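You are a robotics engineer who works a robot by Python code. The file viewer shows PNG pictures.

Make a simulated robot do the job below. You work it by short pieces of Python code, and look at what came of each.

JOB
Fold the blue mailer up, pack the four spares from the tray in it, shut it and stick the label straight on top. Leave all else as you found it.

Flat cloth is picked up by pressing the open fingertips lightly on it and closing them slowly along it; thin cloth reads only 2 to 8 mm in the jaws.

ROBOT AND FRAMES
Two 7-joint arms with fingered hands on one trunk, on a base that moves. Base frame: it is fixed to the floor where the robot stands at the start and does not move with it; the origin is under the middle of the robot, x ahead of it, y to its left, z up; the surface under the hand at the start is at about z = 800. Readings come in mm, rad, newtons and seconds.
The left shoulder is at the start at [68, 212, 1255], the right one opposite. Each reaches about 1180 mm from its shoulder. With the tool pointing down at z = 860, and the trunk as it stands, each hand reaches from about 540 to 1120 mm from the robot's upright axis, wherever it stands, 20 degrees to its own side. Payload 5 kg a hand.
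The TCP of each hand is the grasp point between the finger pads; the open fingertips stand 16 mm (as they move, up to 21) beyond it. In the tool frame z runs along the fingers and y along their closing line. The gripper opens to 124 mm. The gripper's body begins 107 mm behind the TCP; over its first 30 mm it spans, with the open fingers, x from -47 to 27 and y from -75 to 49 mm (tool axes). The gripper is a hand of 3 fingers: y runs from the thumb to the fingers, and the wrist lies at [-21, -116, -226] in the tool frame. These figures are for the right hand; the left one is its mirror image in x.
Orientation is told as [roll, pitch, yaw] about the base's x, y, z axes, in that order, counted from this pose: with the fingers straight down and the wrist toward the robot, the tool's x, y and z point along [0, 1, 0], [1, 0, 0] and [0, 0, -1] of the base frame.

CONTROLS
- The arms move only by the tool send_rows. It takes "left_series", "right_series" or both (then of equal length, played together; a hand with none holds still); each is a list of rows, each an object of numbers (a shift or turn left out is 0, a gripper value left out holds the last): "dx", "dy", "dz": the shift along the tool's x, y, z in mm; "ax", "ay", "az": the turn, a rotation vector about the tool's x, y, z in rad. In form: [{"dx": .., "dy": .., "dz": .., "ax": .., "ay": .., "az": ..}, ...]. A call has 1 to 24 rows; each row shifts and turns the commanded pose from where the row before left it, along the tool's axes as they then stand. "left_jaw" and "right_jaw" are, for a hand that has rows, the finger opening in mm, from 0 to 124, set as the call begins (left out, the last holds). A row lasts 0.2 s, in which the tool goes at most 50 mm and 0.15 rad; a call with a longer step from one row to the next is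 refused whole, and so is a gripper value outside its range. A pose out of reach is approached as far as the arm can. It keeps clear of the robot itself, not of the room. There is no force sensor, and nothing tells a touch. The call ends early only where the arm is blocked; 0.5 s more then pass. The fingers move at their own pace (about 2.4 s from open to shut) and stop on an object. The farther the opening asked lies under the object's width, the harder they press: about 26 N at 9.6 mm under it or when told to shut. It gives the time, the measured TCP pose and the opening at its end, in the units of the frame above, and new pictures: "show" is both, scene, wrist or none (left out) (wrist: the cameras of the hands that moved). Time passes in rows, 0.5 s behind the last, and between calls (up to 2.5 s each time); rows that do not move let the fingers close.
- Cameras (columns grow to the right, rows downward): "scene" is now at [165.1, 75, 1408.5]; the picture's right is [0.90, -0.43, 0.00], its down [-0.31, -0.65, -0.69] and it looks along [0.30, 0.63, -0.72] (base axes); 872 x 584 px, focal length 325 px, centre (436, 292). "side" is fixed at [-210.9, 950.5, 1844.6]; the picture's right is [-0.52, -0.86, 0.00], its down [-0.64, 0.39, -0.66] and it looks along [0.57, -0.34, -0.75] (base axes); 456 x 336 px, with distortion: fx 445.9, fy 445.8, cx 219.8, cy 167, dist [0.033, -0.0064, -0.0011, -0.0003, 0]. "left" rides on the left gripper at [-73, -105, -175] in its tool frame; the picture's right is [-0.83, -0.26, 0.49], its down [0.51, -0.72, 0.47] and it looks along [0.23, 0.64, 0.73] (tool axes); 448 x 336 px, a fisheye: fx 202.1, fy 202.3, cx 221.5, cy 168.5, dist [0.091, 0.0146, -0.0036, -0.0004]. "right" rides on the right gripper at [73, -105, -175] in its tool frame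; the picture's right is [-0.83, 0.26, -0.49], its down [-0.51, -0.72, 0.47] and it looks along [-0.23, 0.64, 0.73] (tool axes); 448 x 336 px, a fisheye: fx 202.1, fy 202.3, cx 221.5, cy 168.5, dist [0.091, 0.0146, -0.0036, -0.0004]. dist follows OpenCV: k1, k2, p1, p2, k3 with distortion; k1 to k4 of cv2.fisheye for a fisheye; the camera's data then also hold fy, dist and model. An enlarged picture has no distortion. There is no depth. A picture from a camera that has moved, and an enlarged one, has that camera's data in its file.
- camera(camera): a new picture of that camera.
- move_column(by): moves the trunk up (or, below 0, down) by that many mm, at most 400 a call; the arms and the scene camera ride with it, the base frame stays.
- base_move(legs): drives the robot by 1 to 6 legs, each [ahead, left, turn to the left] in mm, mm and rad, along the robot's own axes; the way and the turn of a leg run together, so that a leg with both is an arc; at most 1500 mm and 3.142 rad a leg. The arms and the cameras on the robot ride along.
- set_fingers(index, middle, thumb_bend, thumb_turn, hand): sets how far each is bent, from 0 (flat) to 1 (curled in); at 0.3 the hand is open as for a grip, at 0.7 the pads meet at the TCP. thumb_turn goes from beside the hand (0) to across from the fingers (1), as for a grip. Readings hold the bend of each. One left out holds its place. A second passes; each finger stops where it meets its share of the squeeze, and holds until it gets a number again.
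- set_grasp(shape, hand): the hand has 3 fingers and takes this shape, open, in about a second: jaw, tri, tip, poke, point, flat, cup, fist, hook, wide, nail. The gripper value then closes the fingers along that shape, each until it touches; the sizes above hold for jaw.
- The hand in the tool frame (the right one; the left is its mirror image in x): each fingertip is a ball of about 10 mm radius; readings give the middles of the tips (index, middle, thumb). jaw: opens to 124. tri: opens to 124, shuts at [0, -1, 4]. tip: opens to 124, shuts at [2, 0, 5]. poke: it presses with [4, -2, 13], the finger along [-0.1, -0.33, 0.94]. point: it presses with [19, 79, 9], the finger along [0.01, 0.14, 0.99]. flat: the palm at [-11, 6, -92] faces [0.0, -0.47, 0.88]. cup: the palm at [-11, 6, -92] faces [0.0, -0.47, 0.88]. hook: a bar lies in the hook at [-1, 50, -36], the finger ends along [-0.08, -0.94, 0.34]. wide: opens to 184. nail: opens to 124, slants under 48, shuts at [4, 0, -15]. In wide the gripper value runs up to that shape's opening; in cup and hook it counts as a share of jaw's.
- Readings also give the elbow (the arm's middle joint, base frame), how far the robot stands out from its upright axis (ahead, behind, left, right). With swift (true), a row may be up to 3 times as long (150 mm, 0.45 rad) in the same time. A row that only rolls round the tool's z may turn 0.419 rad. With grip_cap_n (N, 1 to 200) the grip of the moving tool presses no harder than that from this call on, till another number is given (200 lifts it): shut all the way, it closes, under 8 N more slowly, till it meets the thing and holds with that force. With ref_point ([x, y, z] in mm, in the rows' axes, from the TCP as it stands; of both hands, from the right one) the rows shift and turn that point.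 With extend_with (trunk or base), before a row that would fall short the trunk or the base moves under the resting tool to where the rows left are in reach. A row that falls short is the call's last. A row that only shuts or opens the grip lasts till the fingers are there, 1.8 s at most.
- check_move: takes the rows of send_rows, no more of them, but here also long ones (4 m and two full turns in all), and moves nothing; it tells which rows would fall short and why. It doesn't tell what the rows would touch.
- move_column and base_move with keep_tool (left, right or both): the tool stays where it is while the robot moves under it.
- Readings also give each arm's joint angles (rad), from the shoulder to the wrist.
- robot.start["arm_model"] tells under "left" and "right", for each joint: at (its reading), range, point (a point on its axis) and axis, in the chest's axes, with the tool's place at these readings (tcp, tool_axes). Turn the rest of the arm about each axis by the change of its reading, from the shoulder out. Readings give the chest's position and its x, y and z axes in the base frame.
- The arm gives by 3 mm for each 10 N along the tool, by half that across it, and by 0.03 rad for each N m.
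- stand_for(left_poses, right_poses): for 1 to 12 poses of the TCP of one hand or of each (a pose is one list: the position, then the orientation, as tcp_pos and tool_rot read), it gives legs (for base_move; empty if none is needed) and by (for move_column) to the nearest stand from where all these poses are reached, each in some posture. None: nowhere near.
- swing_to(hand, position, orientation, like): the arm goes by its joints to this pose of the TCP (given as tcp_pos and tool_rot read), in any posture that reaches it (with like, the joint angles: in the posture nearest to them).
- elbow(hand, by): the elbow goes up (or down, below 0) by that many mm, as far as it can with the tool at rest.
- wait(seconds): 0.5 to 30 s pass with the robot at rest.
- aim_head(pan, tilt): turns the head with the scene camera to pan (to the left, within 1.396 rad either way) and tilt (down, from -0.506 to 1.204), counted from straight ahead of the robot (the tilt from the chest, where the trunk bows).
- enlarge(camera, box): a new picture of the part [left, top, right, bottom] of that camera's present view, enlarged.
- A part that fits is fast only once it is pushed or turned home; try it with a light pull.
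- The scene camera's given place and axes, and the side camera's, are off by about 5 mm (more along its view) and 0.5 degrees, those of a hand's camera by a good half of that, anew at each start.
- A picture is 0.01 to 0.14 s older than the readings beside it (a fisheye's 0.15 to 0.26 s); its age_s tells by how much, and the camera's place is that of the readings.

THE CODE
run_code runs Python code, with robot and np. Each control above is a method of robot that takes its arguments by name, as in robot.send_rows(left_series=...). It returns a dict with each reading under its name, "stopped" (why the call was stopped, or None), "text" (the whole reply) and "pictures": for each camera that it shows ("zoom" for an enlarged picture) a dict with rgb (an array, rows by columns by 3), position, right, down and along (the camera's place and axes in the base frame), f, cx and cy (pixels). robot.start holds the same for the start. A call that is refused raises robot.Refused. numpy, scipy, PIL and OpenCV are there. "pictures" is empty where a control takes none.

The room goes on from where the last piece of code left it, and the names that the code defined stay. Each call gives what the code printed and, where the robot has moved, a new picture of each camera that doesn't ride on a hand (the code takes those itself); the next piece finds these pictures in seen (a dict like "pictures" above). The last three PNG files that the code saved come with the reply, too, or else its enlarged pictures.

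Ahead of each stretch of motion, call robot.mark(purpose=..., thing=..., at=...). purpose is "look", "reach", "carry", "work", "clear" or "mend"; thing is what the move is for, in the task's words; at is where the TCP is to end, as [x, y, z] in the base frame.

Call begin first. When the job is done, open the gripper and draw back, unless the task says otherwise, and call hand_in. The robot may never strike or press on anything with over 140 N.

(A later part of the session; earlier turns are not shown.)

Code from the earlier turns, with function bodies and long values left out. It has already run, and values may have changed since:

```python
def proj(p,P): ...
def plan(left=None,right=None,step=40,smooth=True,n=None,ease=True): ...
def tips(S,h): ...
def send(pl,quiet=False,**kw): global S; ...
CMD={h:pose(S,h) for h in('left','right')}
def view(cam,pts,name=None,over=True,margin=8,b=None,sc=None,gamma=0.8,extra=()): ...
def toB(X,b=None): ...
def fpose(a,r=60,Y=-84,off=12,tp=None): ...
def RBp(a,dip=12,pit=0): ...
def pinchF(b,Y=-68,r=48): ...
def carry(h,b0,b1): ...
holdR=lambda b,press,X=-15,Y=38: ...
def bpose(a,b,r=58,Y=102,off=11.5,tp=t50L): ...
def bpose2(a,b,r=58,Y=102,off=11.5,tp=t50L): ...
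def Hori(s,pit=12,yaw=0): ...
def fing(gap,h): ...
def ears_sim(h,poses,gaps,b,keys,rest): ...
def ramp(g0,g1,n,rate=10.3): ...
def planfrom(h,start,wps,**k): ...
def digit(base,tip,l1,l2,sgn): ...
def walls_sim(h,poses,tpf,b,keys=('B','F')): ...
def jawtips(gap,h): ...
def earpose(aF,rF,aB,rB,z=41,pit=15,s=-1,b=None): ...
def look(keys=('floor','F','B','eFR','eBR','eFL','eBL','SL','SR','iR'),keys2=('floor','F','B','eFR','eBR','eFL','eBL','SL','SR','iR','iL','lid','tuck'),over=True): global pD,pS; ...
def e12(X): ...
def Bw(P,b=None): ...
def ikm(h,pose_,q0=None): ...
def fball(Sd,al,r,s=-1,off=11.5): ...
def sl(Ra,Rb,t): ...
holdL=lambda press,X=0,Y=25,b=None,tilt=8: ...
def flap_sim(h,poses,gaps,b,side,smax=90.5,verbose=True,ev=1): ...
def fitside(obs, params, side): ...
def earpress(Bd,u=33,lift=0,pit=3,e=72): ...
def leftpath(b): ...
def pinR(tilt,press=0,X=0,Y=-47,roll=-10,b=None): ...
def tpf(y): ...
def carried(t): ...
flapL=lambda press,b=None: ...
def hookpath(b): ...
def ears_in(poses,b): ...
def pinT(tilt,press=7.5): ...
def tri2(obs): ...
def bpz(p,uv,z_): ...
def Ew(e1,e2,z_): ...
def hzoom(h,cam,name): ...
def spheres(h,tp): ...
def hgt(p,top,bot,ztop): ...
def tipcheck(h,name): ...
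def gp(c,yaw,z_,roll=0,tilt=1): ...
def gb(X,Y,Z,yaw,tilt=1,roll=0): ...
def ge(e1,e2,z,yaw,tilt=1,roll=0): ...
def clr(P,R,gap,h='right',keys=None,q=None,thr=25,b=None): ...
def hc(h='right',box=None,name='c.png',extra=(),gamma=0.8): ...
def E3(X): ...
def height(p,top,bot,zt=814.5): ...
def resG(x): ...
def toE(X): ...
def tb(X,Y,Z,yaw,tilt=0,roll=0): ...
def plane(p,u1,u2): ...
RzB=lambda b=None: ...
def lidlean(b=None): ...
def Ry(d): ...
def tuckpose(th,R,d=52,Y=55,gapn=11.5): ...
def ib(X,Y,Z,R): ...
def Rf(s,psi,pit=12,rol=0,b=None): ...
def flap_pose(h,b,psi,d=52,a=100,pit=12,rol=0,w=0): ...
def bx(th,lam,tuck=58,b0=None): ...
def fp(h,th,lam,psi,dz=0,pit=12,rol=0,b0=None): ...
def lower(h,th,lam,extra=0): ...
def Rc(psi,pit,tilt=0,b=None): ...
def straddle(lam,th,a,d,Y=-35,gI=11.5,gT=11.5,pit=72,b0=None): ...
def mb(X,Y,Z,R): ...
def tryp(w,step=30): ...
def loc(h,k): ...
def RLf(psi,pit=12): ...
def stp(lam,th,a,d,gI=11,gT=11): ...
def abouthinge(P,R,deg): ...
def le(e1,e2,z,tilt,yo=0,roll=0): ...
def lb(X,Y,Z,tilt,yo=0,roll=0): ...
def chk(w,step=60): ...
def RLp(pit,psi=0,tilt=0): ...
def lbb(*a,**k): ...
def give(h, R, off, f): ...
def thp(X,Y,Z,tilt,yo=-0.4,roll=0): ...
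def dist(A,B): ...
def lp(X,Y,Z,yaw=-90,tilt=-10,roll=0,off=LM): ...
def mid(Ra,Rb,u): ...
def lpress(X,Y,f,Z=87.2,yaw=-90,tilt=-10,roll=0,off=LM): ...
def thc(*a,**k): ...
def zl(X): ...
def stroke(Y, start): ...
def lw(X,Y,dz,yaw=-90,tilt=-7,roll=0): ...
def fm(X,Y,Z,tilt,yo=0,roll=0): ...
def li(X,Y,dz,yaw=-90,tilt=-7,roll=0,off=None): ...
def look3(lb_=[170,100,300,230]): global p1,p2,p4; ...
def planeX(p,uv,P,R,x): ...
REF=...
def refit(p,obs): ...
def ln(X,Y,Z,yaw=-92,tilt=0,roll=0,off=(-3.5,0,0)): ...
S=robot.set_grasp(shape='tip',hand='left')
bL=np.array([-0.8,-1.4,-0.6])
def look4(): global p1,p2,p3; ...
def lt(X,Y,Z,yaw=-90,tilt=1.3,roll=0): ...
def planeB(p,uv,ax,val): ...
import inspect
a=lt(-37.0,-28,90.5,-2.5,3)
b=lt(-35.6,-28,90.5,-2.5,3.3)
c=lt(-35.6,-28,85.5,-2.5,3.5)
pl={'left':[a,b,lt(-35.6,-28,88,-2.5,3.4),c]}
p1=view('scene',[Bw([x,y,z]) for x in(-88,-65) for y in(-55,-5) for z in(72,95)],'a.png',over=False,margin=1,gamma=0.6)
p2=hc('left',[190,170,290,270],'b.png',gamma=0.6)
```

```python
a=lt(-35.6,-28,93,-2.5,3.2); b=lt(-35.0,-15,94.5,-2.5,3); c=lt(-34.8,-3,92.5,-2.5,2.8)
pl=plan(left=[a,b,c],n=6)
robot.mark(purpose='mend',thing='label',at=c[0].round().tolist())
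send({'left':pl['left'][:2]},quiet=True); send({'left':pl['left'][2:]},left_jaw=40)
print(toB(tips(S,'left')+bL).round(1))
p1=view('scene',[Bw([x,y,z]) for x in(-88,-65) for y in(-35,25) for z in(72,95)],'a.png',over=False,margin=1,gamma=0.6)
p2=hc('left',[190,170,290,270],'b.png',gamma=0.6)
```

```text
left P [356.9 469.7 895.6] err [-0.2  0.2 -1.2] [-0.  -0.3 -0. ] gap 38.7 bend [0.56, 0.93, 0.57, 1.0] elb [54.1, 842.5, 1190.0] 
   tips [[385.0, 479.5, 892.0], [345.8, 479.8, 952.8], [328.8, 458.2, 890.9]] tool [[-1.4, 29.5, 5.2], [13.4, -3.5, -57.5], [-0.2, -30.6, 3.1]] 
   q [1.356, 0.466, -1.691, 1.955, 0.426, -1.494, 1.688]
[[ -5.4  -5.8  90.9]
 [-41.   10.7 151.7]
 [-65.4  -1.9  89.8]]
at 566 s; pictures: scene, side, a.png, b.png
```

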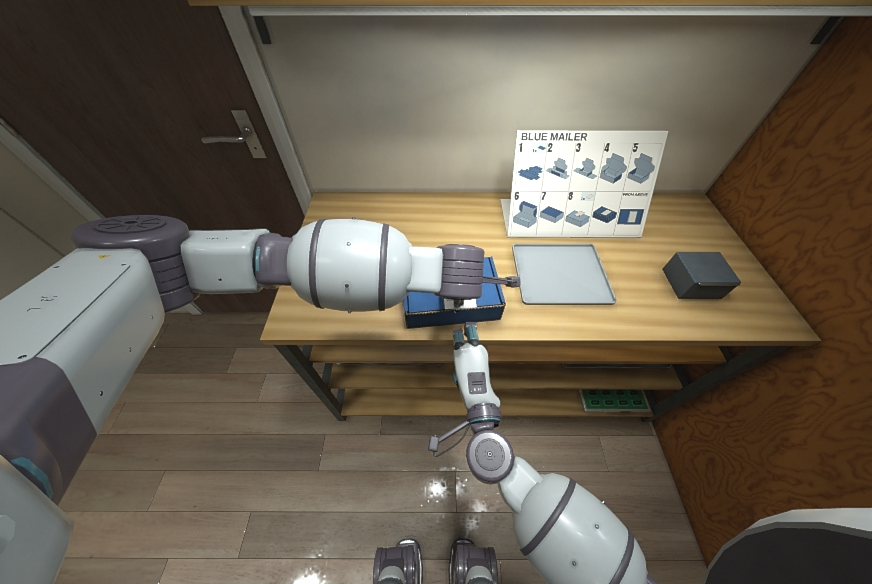

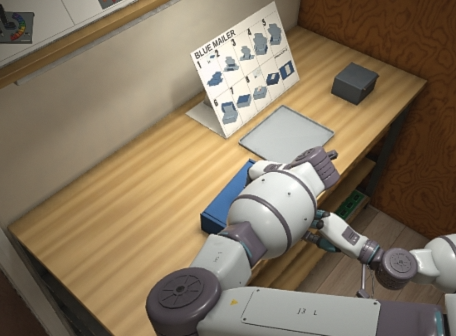

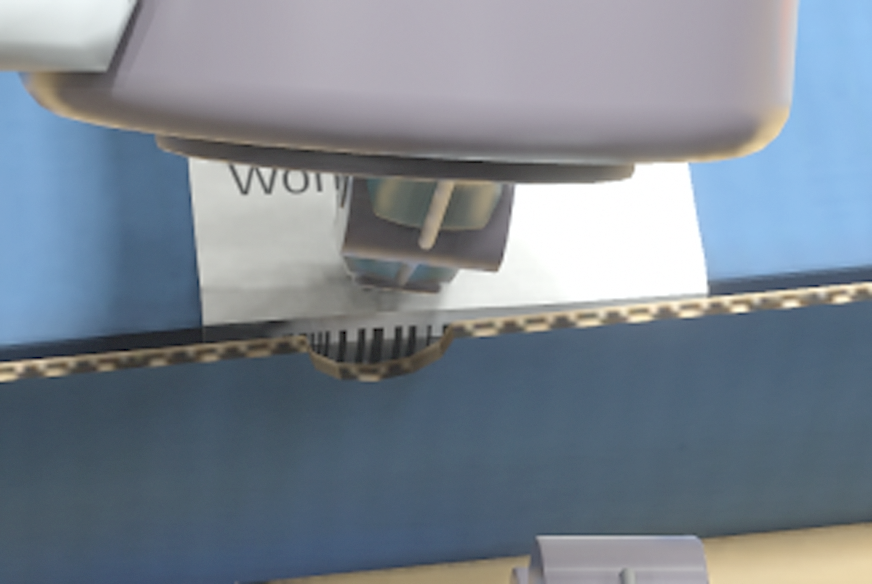

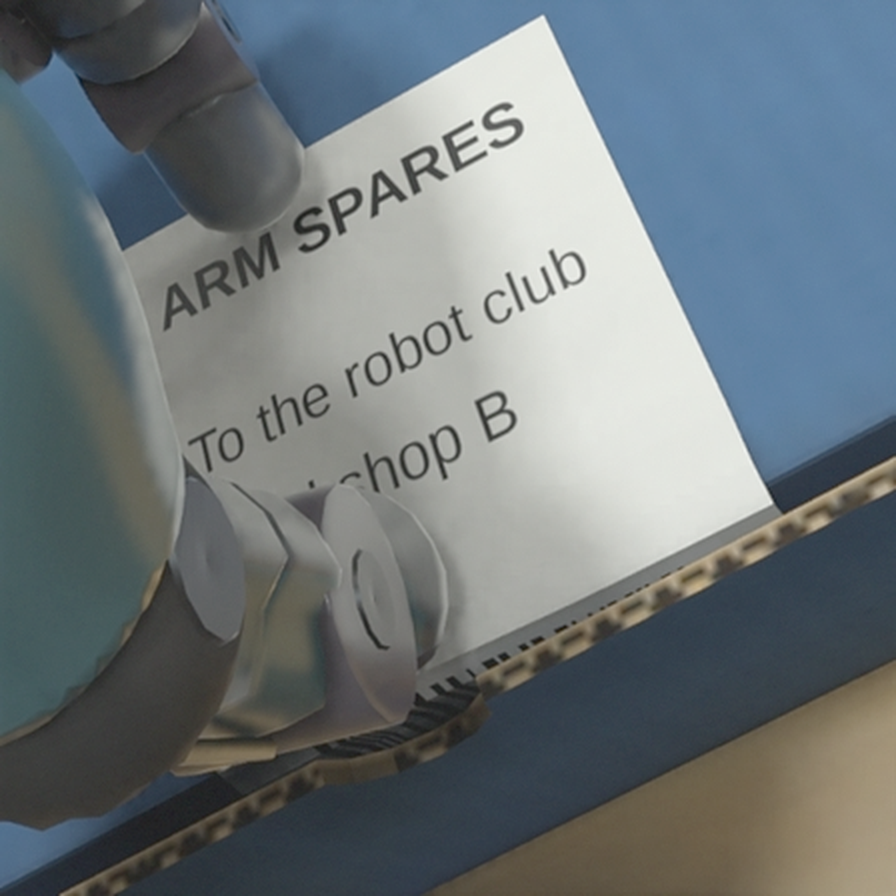

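```python
c=lt(-34.8,-3,86.5,-2.5,3.2)
robot.mark(purpose='mend',thing='label',at=c[0].round().tolist())
send({'left':[lt(-34.8,-3,89.5,-2.5,3.0),c]})
print(toB(tips(S,'left')+bL).round(1))
send({'left':[c,c,lt(-34.8,-3,85,-2.5,3.2)]},left_jaw=48)
print(toB(tips(S,'left')+bL).round(1))
p1=view('scene',[Bw([x,y,z]) for x in(-88,-65) for y in(-35,25) for z in(72,95)],'a.png',over=False,margin=1,gamma=0.6)
p2=hc('left',[190,170,290,270],'b.png',gamma=0.6)
```

```text
left P [357.7 469.9 891.3] err [0.7 0.4 0.5] [-0.1 -0.1 -0.1] gap 39.4 bend [0.56, 0.93, 0.57, 1.0] elb [56.0, 838.4, 1185.7] 
   tips [[385.8, 479.7, 887.8], [346.4, 480.0, 948.5], [328.2, 457.8, 886.8]] tool [[-1.4, 29.5, 5.2], [13.4, -3.5, -57.5], [-0.3, -32.1, 2.7]] 
   q [1.347, 0.464, -1.695, 1.95, 0.414, -1.489, 1.689]
[[ -4.6  -6.   86.7]
 [-40.3  10.6 147.4]
 [-66.1  -2.1  85.7]]
left P [357.3 467.6 891. ] err [ 0.3 -1.9  1.7] [ 0.1 -0.3 -0.1] gap 48.5 bend [0.54, 0.93, 0.54, 1.0] elb [57.8, 840.1, 1184.8] 
   tips [[388.8, 479.9, 888.1], [345.7, 477.5, 948.2], [322.2, 453.2, 884.7]] tool [[-0.3, 33.6, 5.0], [13.4, -3.5, -57.5], [-0.3, -38.2, 3.9]] 
   q [1.346, 0.464, -1.695, 1.948, 0.405, -1.489, 1.691]
[[ -1.8  -7.   87. ]
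 [-42.    8.6 147.1]
 [-73.4  -3.8  83.6]]
at 568 s; pictures: scene, side, a.png, b.png
```

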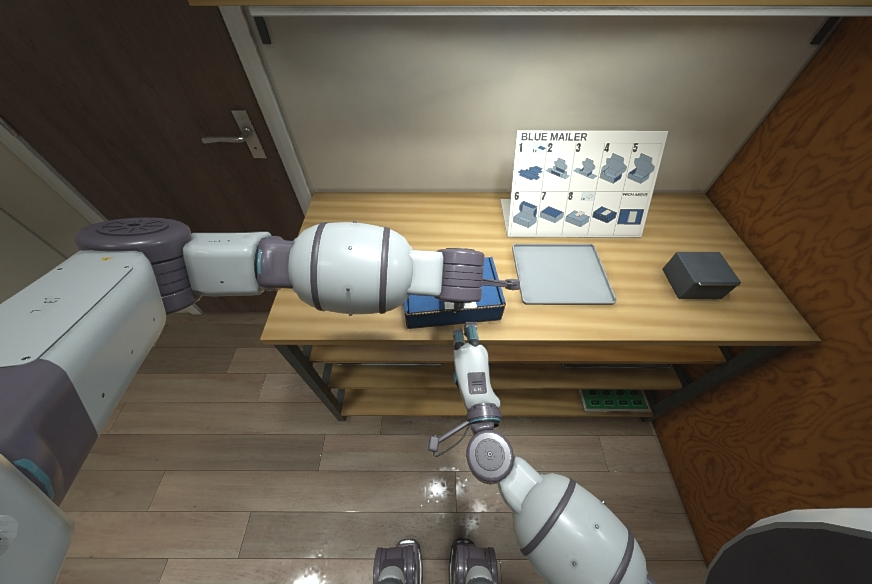

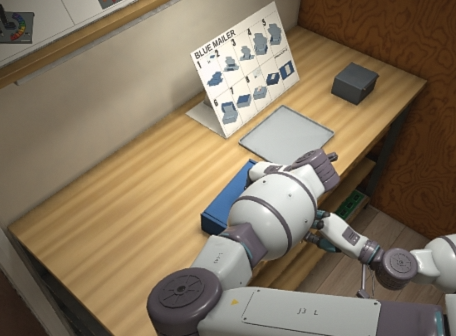

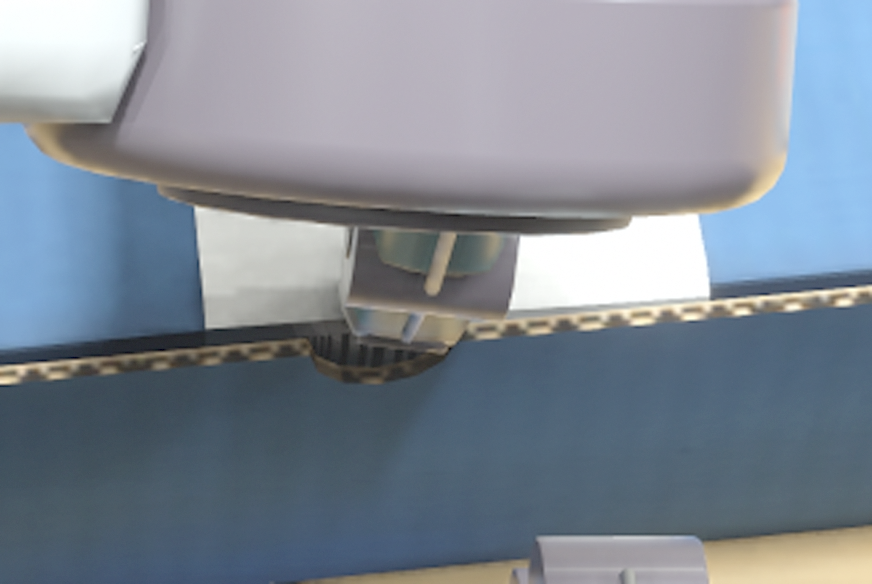

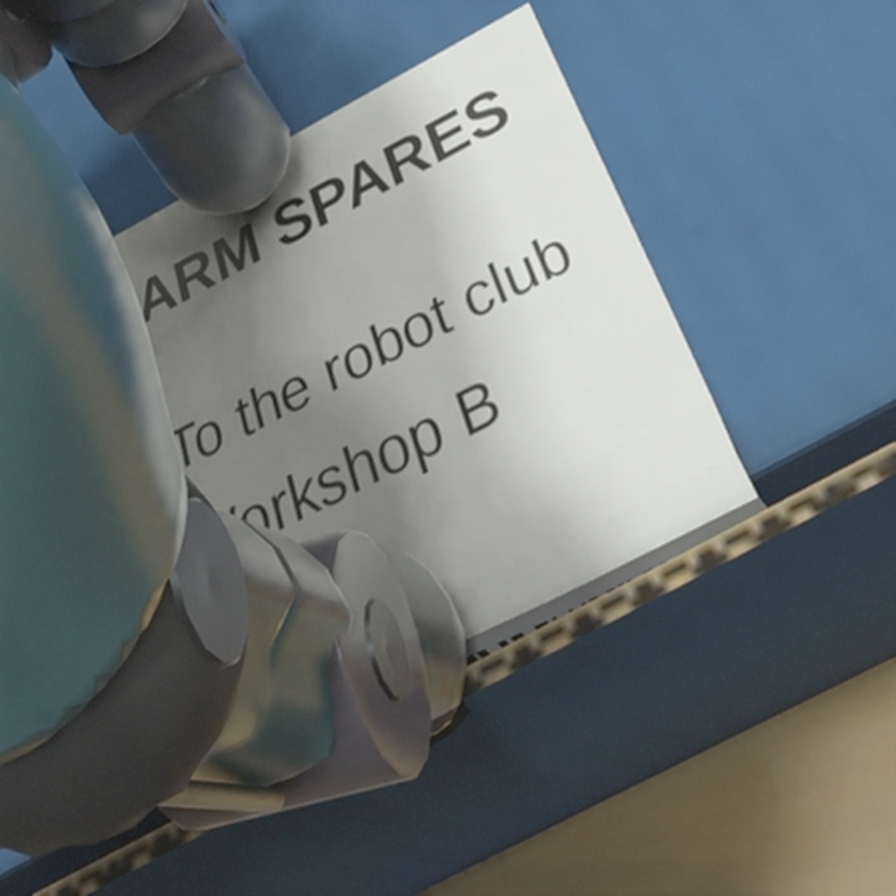

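```python
c=lt(-33.2,-3,82.5,-2.5,2.5)
robot.mark(purpose='mend',thing='label',at=c[0].round().tolist())
send({'left':[lt(-33.8,-3,83.5,-2.5,2.8),c]},quiet=True)
print(toB(tips(S,'left')+bL).round(1))
send({'left':[c,c,c]},left_jaw=30,grip_cap_n=16)
print(toB(tips(S,'left')+bL).round(1))
p1=view('scene',[Bw([x,y,z]) for x in(-88,-65) for y in(-35,25) for z in(72,95)],'a.png',over=False,margin=1,gamma=0.6)
p2=hc('left',[190,170,290,270],'b.png',gamma=0.6)
```

```text
[[ -2.   -6.7  84.8]
 [-40.2   9.1 147.4]
 [-70.2  -2.4  82.8]]
left P [357.  469.5 888.3] err [-1.5 -0.7  1.5] [-0.2 -0.1  0. ] gap 33.9 bend [0.68, 1.0, 0.6, 1.0] elb [53.4, 838.5, 1181.0] 
   tips [[373.3, 473.2, 887.0], [346.4, 480.3, 959.0], [336.1, 460.0, 885.2]] tool [[-2.6, 16.4, 2.0], [13.7, -2.7, -70.9], [-1.0, -23.0, 2.1]] 
   q [1.342, 0.466, -1.691, 1.941, 0.419, -1.478, 1.684]
[[-18.7  -6.6  85.9]
 [-40.2  10.9 157.9]
 [-57.9  -3.3  84.1]]
at 570 s; pictures: scene, side, a.png, b.png
```

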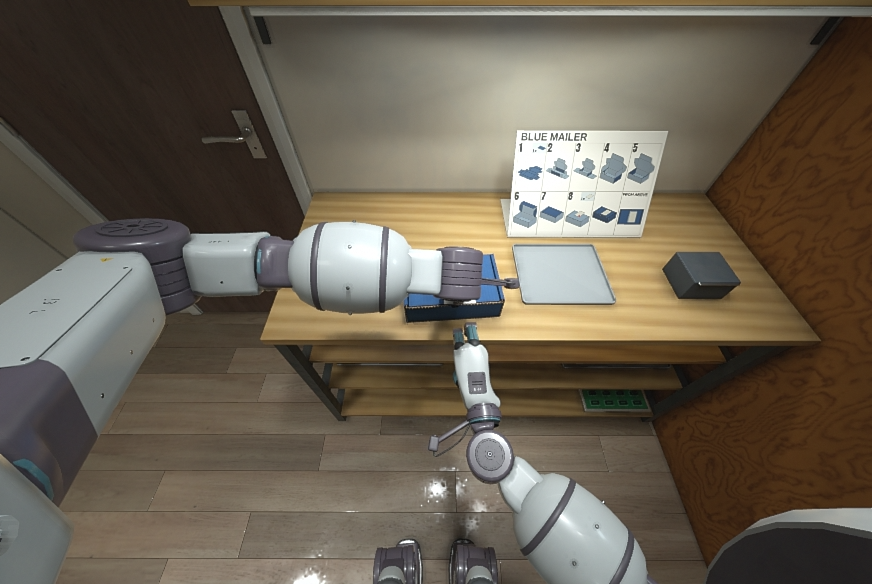

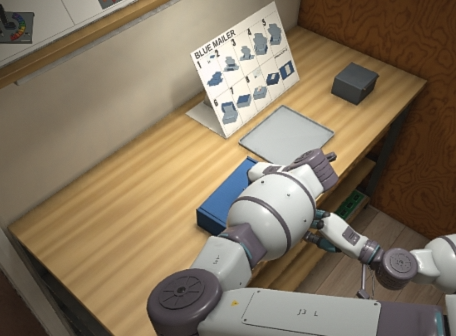

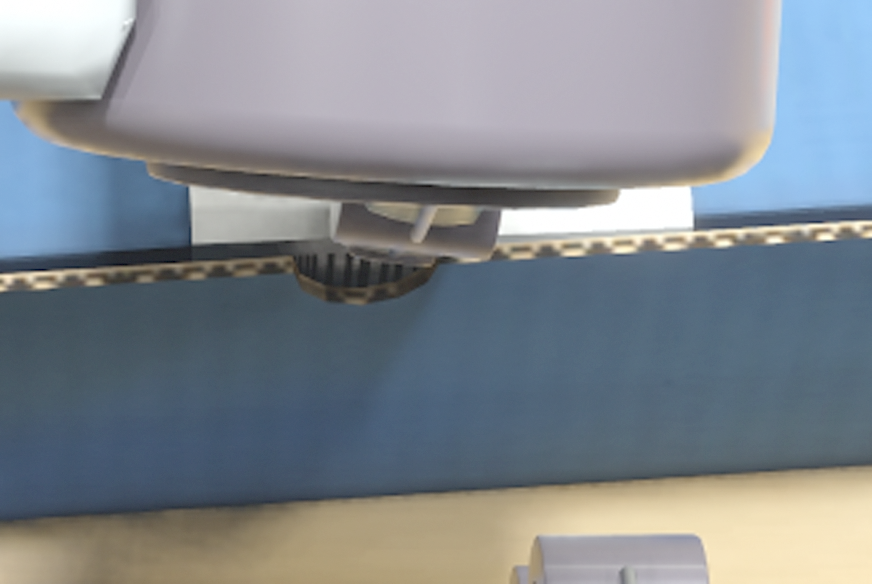

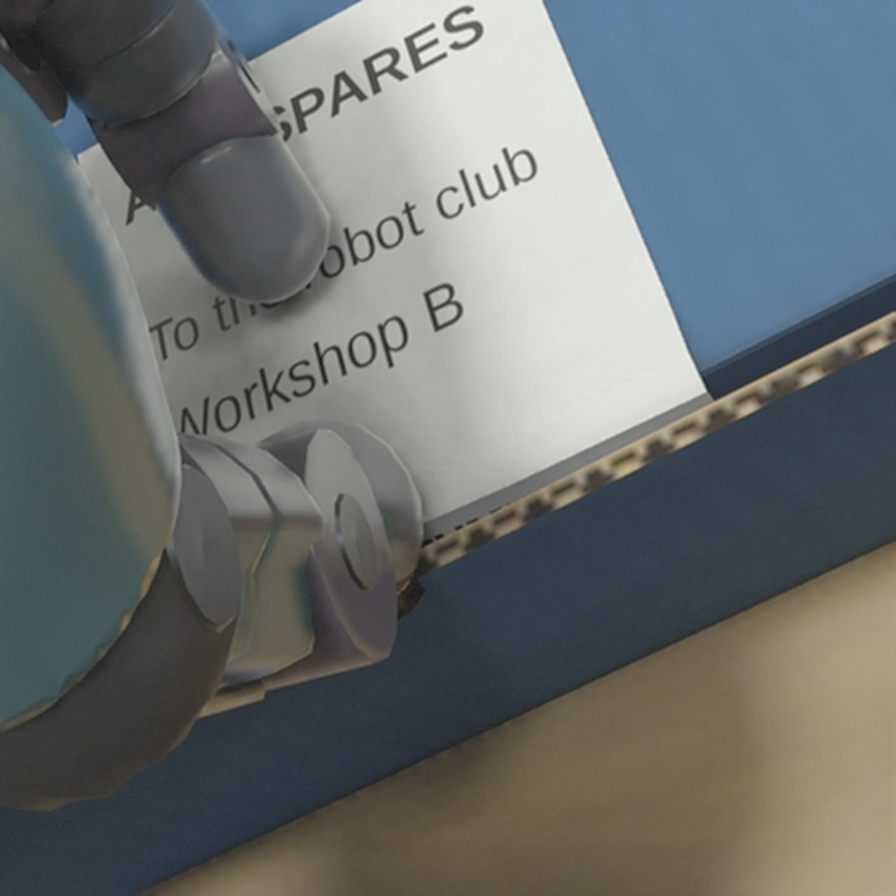

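```python
print(REF)
p1=view('scene',[Bw([x,y,z]) for x in(-90,100) for y in(-135,135) for z in(0,80)],'a.png',over=False,margin=3,gamma=0.7)
for k,v in REF.items(): print(k,proj(p1,np.array([Bw(np.array(v)+[11,0,0])])).round())
p2=hc('left',[170,100,330,280],'b.png',gamma=0.6)
```

```text
{'BLs': (79.9, 122.6, 78.5), 'BRs': (79.1, -120.7, 78.5), 'FLs': (-75.0, 124.0, 78.5), 'FRs': (-76.5, -121.0, 78.5), 'FLb': (-74.1, 123.5, 1.5), 'FRb': (-74.8, -120.0, 1.5)}
BLs [[94. 90.]]
BRs [[670.  43.]]
FLs [[112. 399.]]
FRs [[759. 341.]]
FLb [[128. 504.]]
FRb [[724. 447.]]
at 570 s; pictures: a.png, b.png
```

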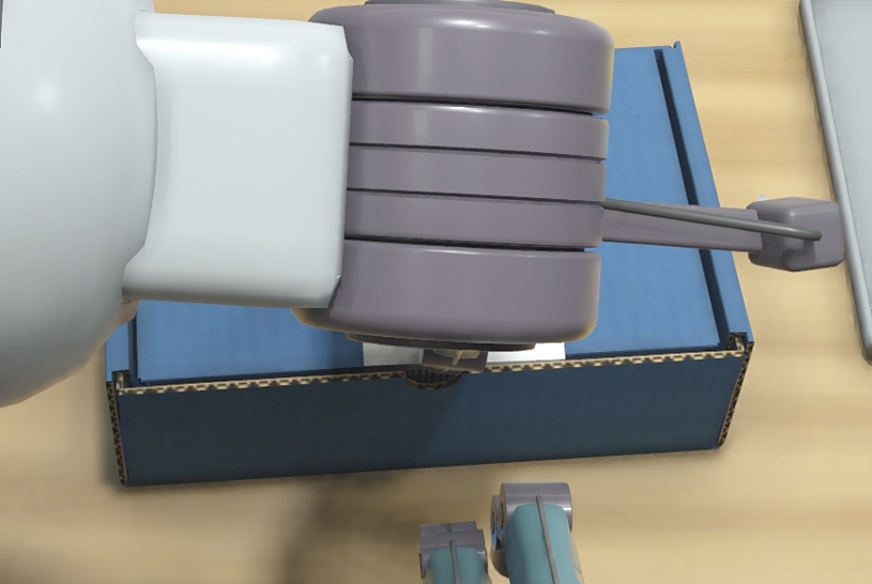

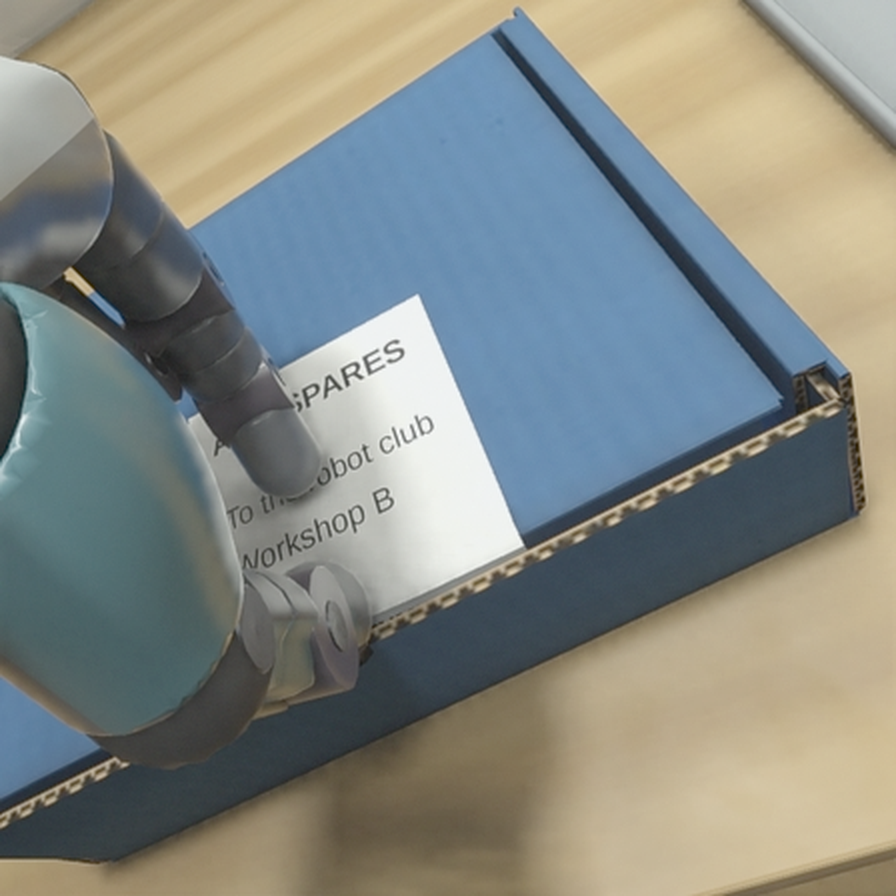

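```python
refit(p1,{'BRs':(679,41),'FLs':(107,381),'FRs':(754,342),'FLb':(123,486),'FRb':(724,447)})
print(toB(tips(S,'left')+bL).round(1))
for nm,uv,z in (('farR',(419,294),75.5),('foldR',(524,544),73.5),('lidFR',(783,403),73),('BRs',(519,9),78.5),('FRs',(852,375),78.5),('FRb',(866,510),1.5),('wall',(524,553),77)):
    print(nm,toB(bpz(p2,np.array(uv)/2,800.5+z)).round(1))
for nm,uv,z in (('foldL',(364,363),73.5),('foldR',(565,356),73.5),('notchL',(404,373),77),('notchR',(466,371),77)): print(nm,toB(bpz(p1,uv,800.5+z)).round(1))
print(S['text'][:900])
```

```text
BOX [401.  490.7] 22.53 res 1.4
[[-33.6  -6.5  85.9]
 [-55.7  10.3 157.9]
 [-73.   -4.5  84.1]]
farR [114.   -7.5  75.5]
foldR [ 42.2 -10.9  73.5]
lidFR [ 38.5 -56.9  73. ]
BRs [174.  -47.5  78.5]
FRs [ 29.7 -67.9  78.5]
FRb [ 78.1 -55.3   1.5]
wall [ 36.5 -11.6  77. ]
foldL [-71.2  27.4  73.5]
foldR [-74.1 -48.9  73.5]
notchL [-79.4  13.2  77. ]
notchR [-80.3 -10.1  77. ]
t: 569.7
left_tcp_pos: [357.0, 469.5, 888.3]
left_tool_rot: [-0.004, -0.044, 0.383]
left_finger_gap: 33.9
left_shape: tip
left_bend: [0.68, 1.0, 0.6, 1.0]
left_fingertips: [[-2.6, 16.4, 2.0], [13.7, -2.7, -70.9], [-1.0, -23.0, 2.1]]
left_joint angles: [1.342, 0.466, -1.691, 1.941, 0.419, -1.478, 1.684]
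left_elbow: [53.4, 838.5, 1181.0]
right_tcp_pos: [254.7, 425.9, 851.8]
right_tool_rot: [-0.006, -0.977, 0.37]
right_finger_gap: 8.4
right_shape: jaw
right_bend: [0.66, 0.66, 0.67, 1.0]
right_fingertips: [[8.4, 15.1, 5.1], [-14.8, 14.8, 5.1], [0.1, -15.7, 4.4]]
right_joint angles: [-0.098, 0.461, -0.686, 2.04, 1.604, 0.738, -1.452]
right_elbow: [-179.1, -68.7, 938.3]
left joints allow a turn about the tool's z of: [1.396, -1.396]
trunk travel left (down, up): [-548.0, 15.0]
robot x, y, heading: [-225.2, 334.1, 0.316]
stands out: [654.0, 260.0, 470.0, 495.0]
chest position: [-230.6, 334.1, 1
at 570 s; pictures: none, as the robot has not moved
```

```python
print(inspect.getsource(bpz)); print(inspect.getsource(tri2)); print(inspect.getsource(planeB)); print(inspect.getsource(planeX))
for nm,uv,z in (('farR',(419,294),75.5),('foldR',(524,544),73.5),('lidFR',(783,403),73),('BRs',(519,9),78.5),('FRs',(852,375),78.5),('FRb',(866,510),1.5),('wall',(524,553),77)):
    print(nm,toB(bpz(p2,np.array(uv),800.5+z)).round(1))
print(tri2(p1,(565,356),p2,(524,544)))
```

```text
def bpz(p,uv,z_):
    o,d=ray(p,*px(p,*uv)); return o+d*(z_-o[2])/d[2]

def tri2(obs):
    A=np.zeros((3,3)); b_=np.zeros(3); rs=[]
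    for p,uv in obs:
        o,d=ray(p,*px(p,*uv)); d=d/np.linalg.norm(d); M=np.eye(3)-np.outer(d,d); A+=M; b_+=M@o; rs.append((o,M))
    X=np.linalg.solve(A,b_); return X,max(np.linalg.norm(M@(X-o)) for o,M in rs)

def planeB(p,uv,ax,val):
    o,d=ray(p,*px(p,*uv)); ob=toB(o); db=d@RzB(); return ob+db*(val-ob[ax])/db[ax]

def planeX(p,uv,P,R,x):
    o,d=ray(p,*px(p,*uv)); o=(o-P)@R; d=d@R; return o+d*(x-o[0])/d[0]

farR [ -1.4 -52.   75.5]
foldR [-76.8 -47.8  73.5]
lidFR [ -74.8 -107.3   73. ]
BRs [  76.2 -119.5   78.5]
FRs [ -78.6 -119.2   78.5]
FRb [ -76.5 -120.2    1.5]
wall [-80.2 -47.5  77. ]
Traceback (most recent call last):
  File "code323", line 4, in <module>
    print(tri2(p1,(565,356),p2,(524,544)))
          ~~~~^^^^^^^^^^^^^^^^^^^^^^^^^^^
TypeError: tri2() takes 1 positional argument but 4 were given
at 570 s; pictures: none, as the robot has not moved
```

```python
p1=view('scene',[Bw([x,y,z]) for x in(-88,-65) for y in(-25,20) for z in(66,90)],'a.png',over=False,margin=1,gamma=0.5)
p3=hc('right',[180,140,260,210],'c.png',gamma=0.5)
p2=hc('left',[205,240,265,300],'b.png',gamma=0.5)
print(toB(p3['position']).round(),toB(p2['position']).round(),toB(p1['position']).round())
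tb=tips(S,'left')[2]+bL
for p in(p1,p2,p3): print(proj(p,np.array([tb,Bw([-80,0,77]),Bw([-74.5,0,75.7])])).round())
```

```text
[-365.   79.   60.] [-161.  -72.  254.] [-519.   83.  724.]
[[454. 257.]
 [428. 324.]
 [423. 299.]]
[[174. -69.]
 [183.  -5.]
 [177. -34.]]
[[227. 234.]
 [207. 250.]
 [200. 253.]]
at 570 s; pictures: a.png, c.png, b.png
```

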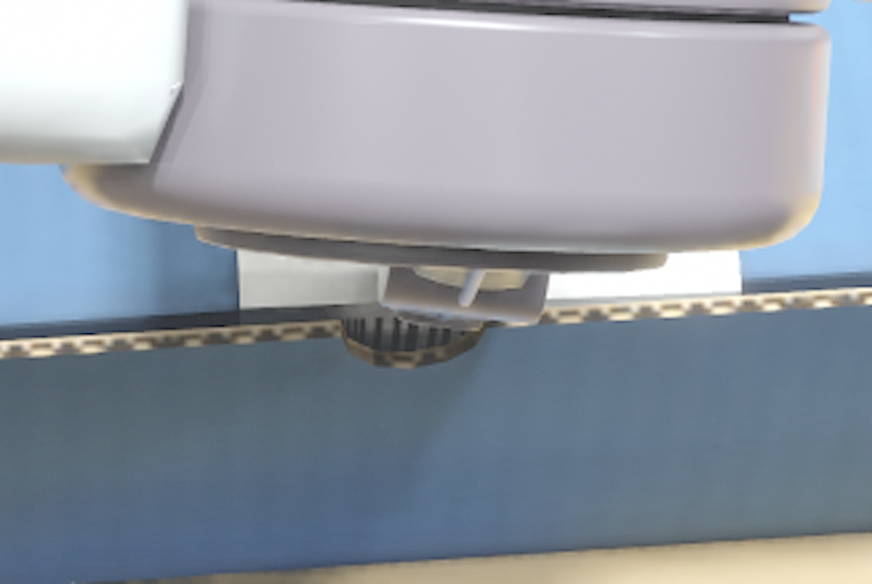

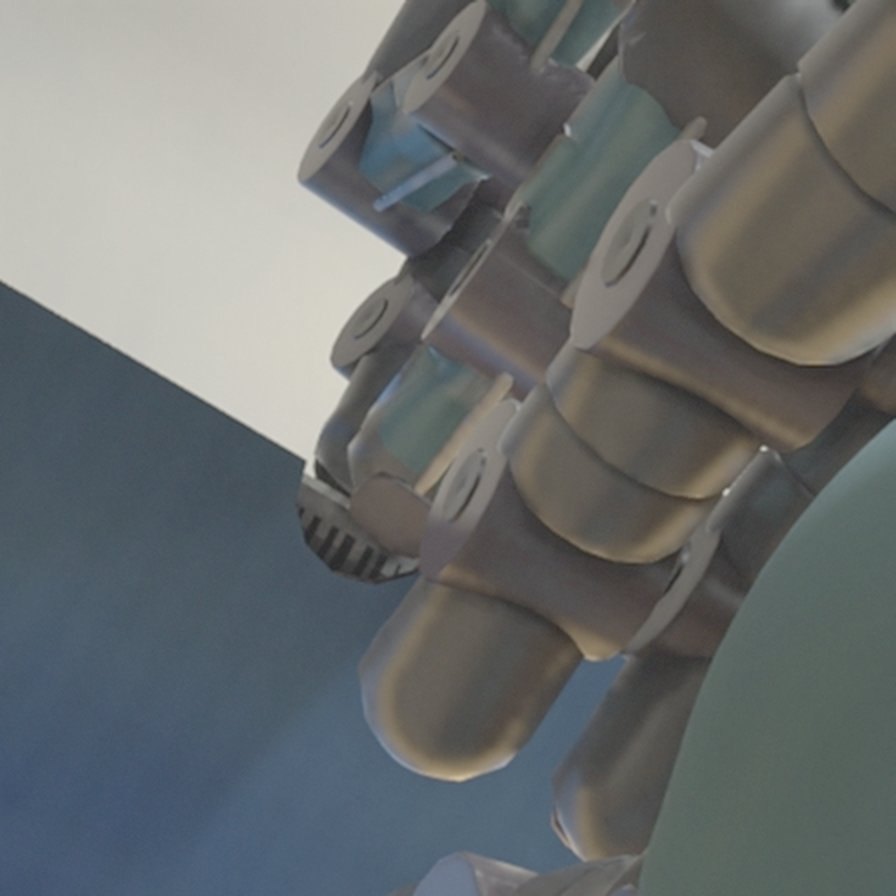

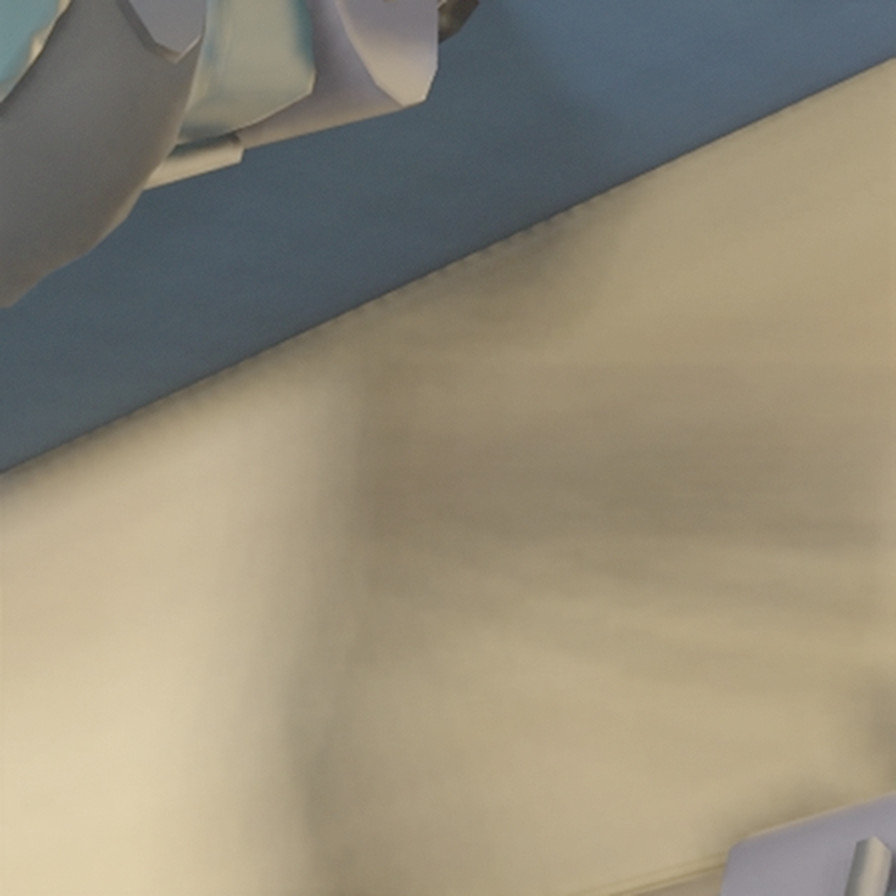

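```python
P,R=CMD['left']; up1=(P+[0,0,9],R)
a=lt(-41,-3,92.5,-2.5,2.5); b=lt(-36.5,-2,91,-2.5,2.5); c=lt(-36.5,-2,85,-2.5,2.5); d=lt(-36.0,-2,80,-2.5,2.5); e=lt(-35.7,-2,77,-2.5,2.5)
robot.mark(purpose='mend',thing='label',at=e[0].round().tolist())
send({'left':[up1,a,b,b,c]},left_jaw=49,grip_cap_n=200)
print(toB(tips(S,'left')+bL).round(1))
p2=hc('left',[190,170,290,270],'b.png',gamma=0.6); p3=hc('right',[180,140,260,210],'c.png',gamma=0.5)
```

```text
left P [368.5 475.8 891.4] err [-0.3 -0.1  2.1] [-0.1 -0.2 -0. ] gap 47.9 bend [0.54, 0.93, 0.55, 1.0] elb [49.9, 845.1, 1192.6] 
   tips [[400.2, 486.9, 888.4], [357.7, 485.3, 947.9], [335.7, 463.9, 885.3]] tool [[-0.4, 33.4, 4.5], [12.4, -4.3, -56.8], [0.0, -35.1, 4.5]] 
   q [1.356, 0.475, -1.693, 1.922, 0.433, -1.433, 1.648]
[[ -3.5  -4.2  87.3]
 [-43.4  10.6 146.8]
 [-71.8  -0.8  84.2]]
at 571 s; pictures: scene, side, b.png, c.png
```

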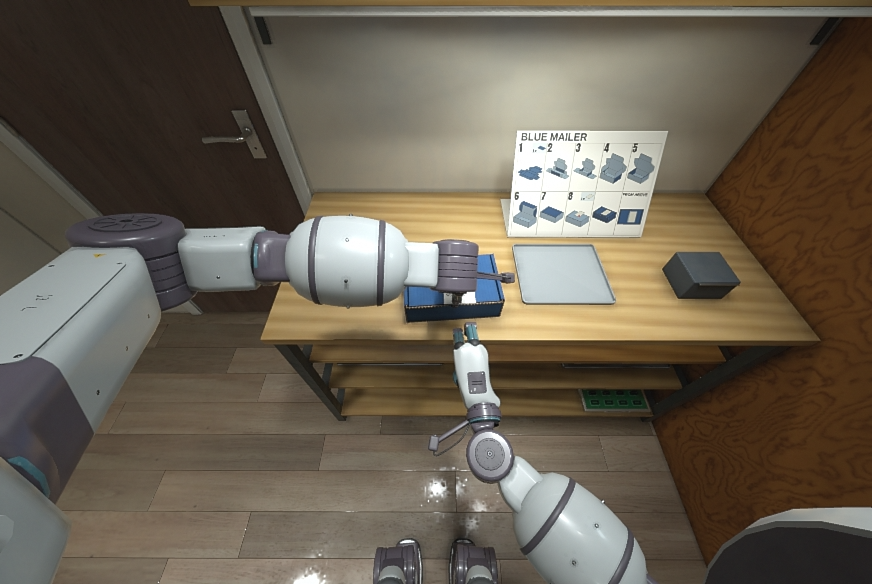

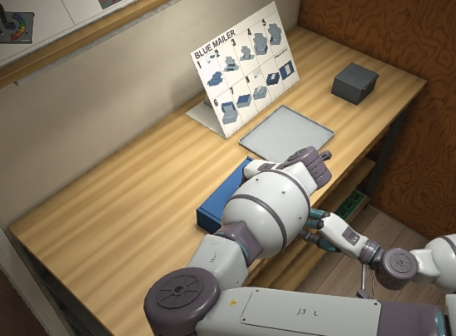

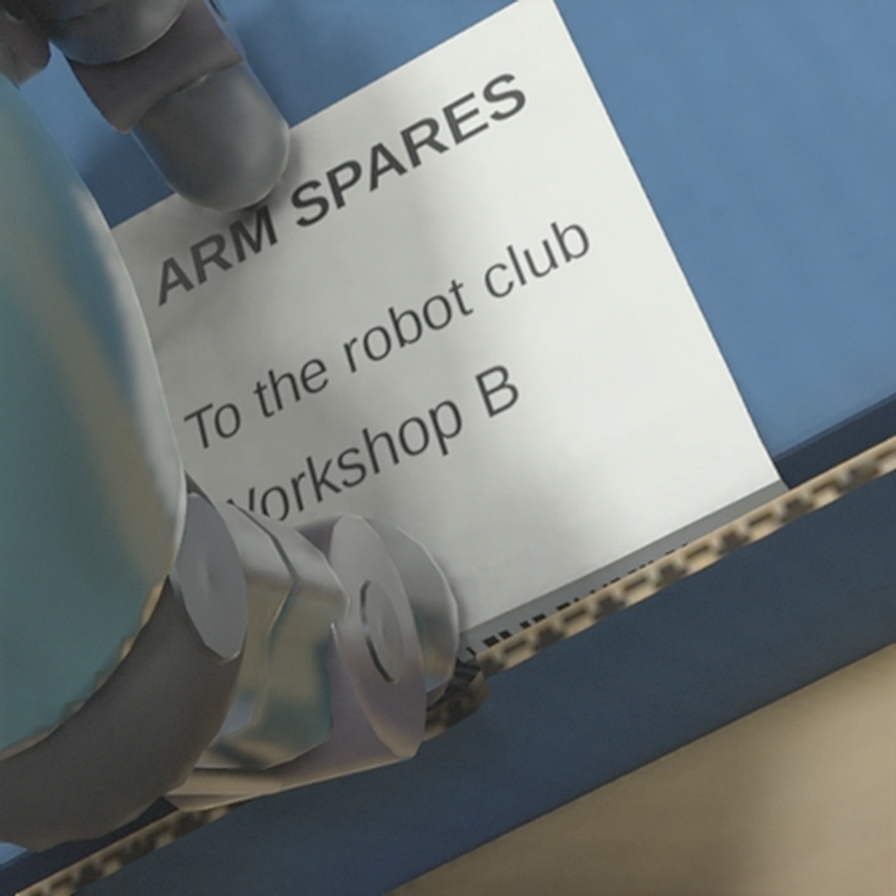

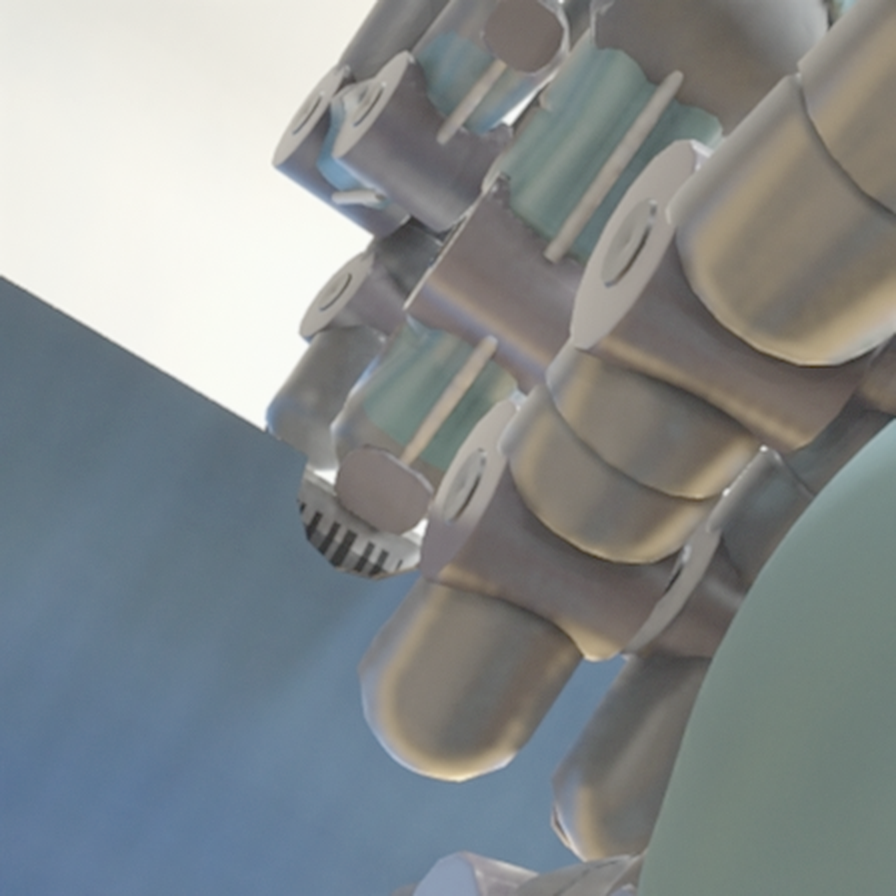

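```python
d=lt(-36.3,-2,80,-2.5,2.0); e=lt(-36.3,-1.5,75.5,-2.5,1.6)
robot.mark(purpose='mend',thing='label',at=e[0].round().tolist())
send({'left':[d,e]})
print(toB(tips(S,'left')+bL).round(1))
p2=hc('left',[190,170,290,270],'b.png',gamma=0.6); p3=hc('right',[190,155,240,200],'c.png',gamma=0.5)
```

```text
left P [368.4 475.7 889.3] err [-0.5 -0.8  9.5] [ 0.3 -1.4  0.2] gap 50.0 bend [0.54, 0.93, 0.54, 1.0] elb [52.3, 842.4, 1189.6] 
   tips [[400.6, 487.7, 887.4], [357.2, 485.0, 945.7], [335.7, 463.6, 883.0]] tool [[0.1, 34.2, 3.7], [12.4, -4.3, -56.8], [0.0, -35.1, 4.5]] 
   q [1.349, 0.473, -1.691, 1.916, 0.422, -1.433, 1.649]
[[ -2.8  -3.6  86.3]
 [-43.9  10.6 144.6]
 [-71.9  -1.   81.9]]
at 572 s; pictures: scene, side, b.png, c.png
```

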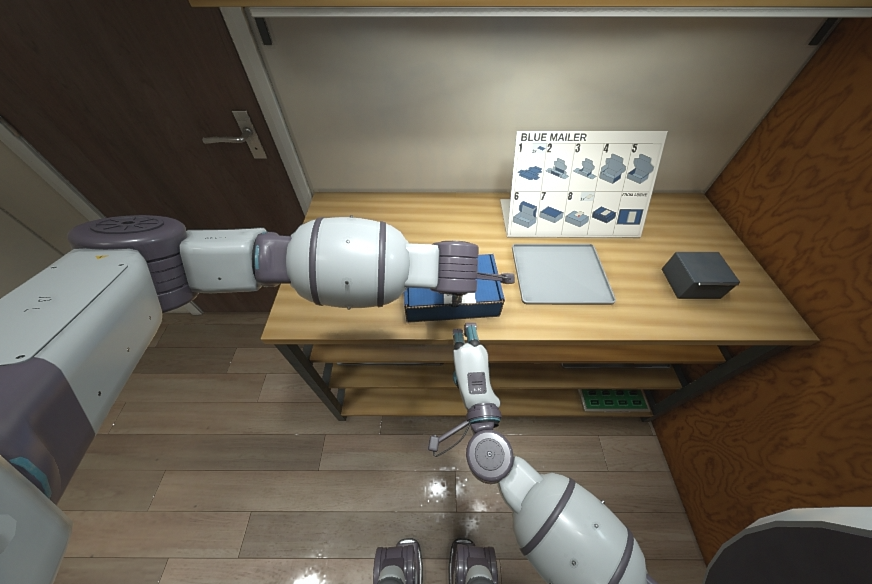

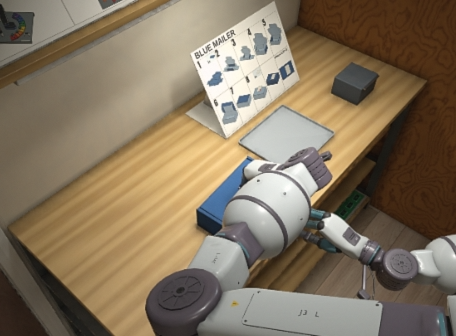

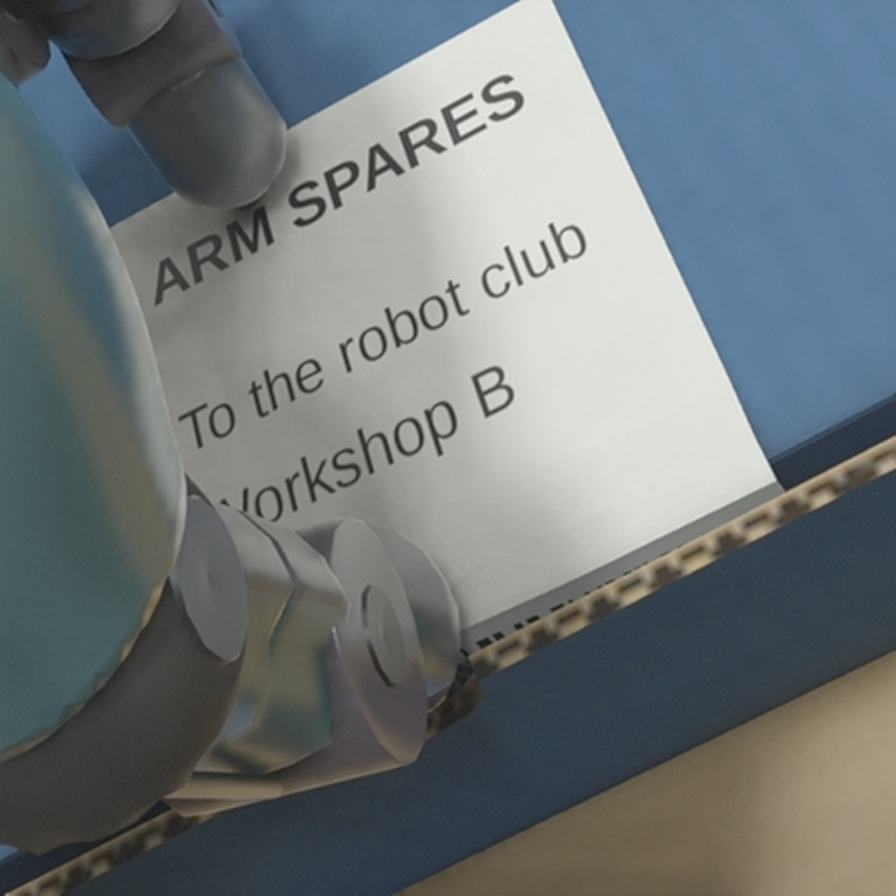

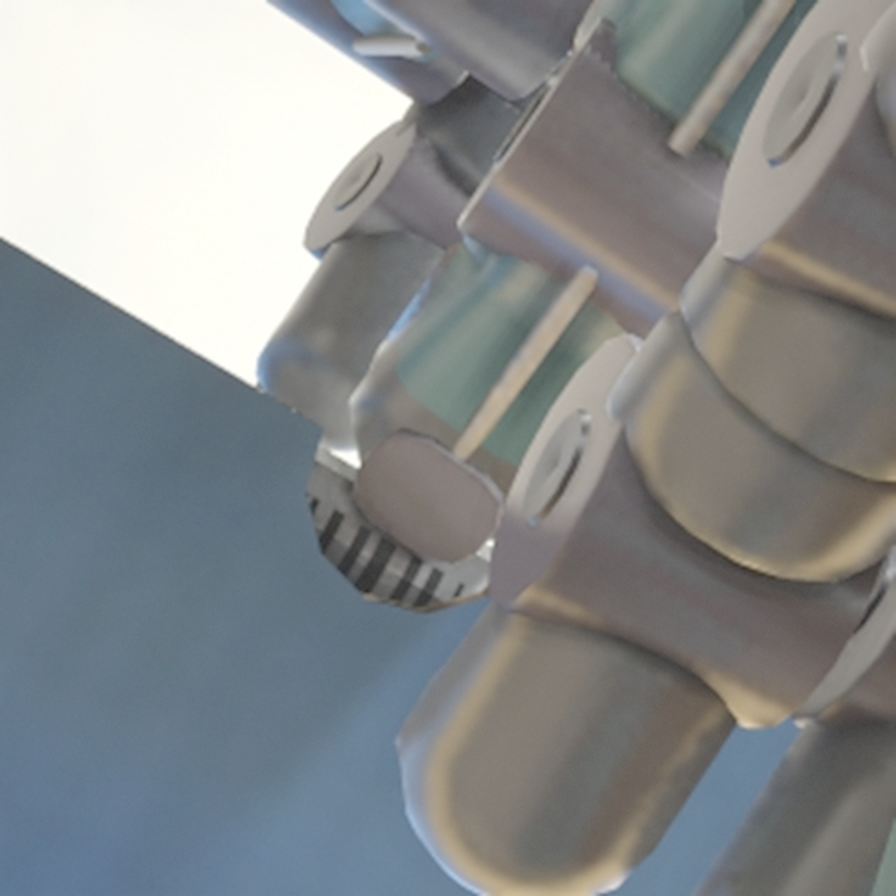

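```python
e=CMD['left']
send({'left':[e,e]},left_jaw=38,grip_cap_n=14)
print(toB(tips(S,'left')+bL).round(1))
p2=hc('left',[190,170,290,270],'b.png',gamma=0.6); p3=hc('right',[190,155,240,200],'c.png',gamma=0.5)
```

```text
left P [368.7 475.8 889.6] err [-0.2 -0.7  9.8] [ 0.4 -1.5  0.2] gap 47.2 bend [0.54, 0.94, 0.55, 1.0] elb [50.6, 841.5, 1190.1] 
   tips [[400.3, 487.7, 886.4], [356.2, 485.1, 948.5], [336.1, 463.7, 883.2]] tool [[0.2, 33.5, 5.0], [12.9, -5.3, -59.3], [0.0, -35.1, 4.5]] 
   q [1.351, 0.473, -1.689, 1.918, 0.419, -1.435, 1.651]
[[ -3.1  -3.5  85.3]
 [-44.8  11.  147.4]
 [-71.6  -1.   82.1]]
at 573 s; pictures: scene, side, b.png, c.png
```

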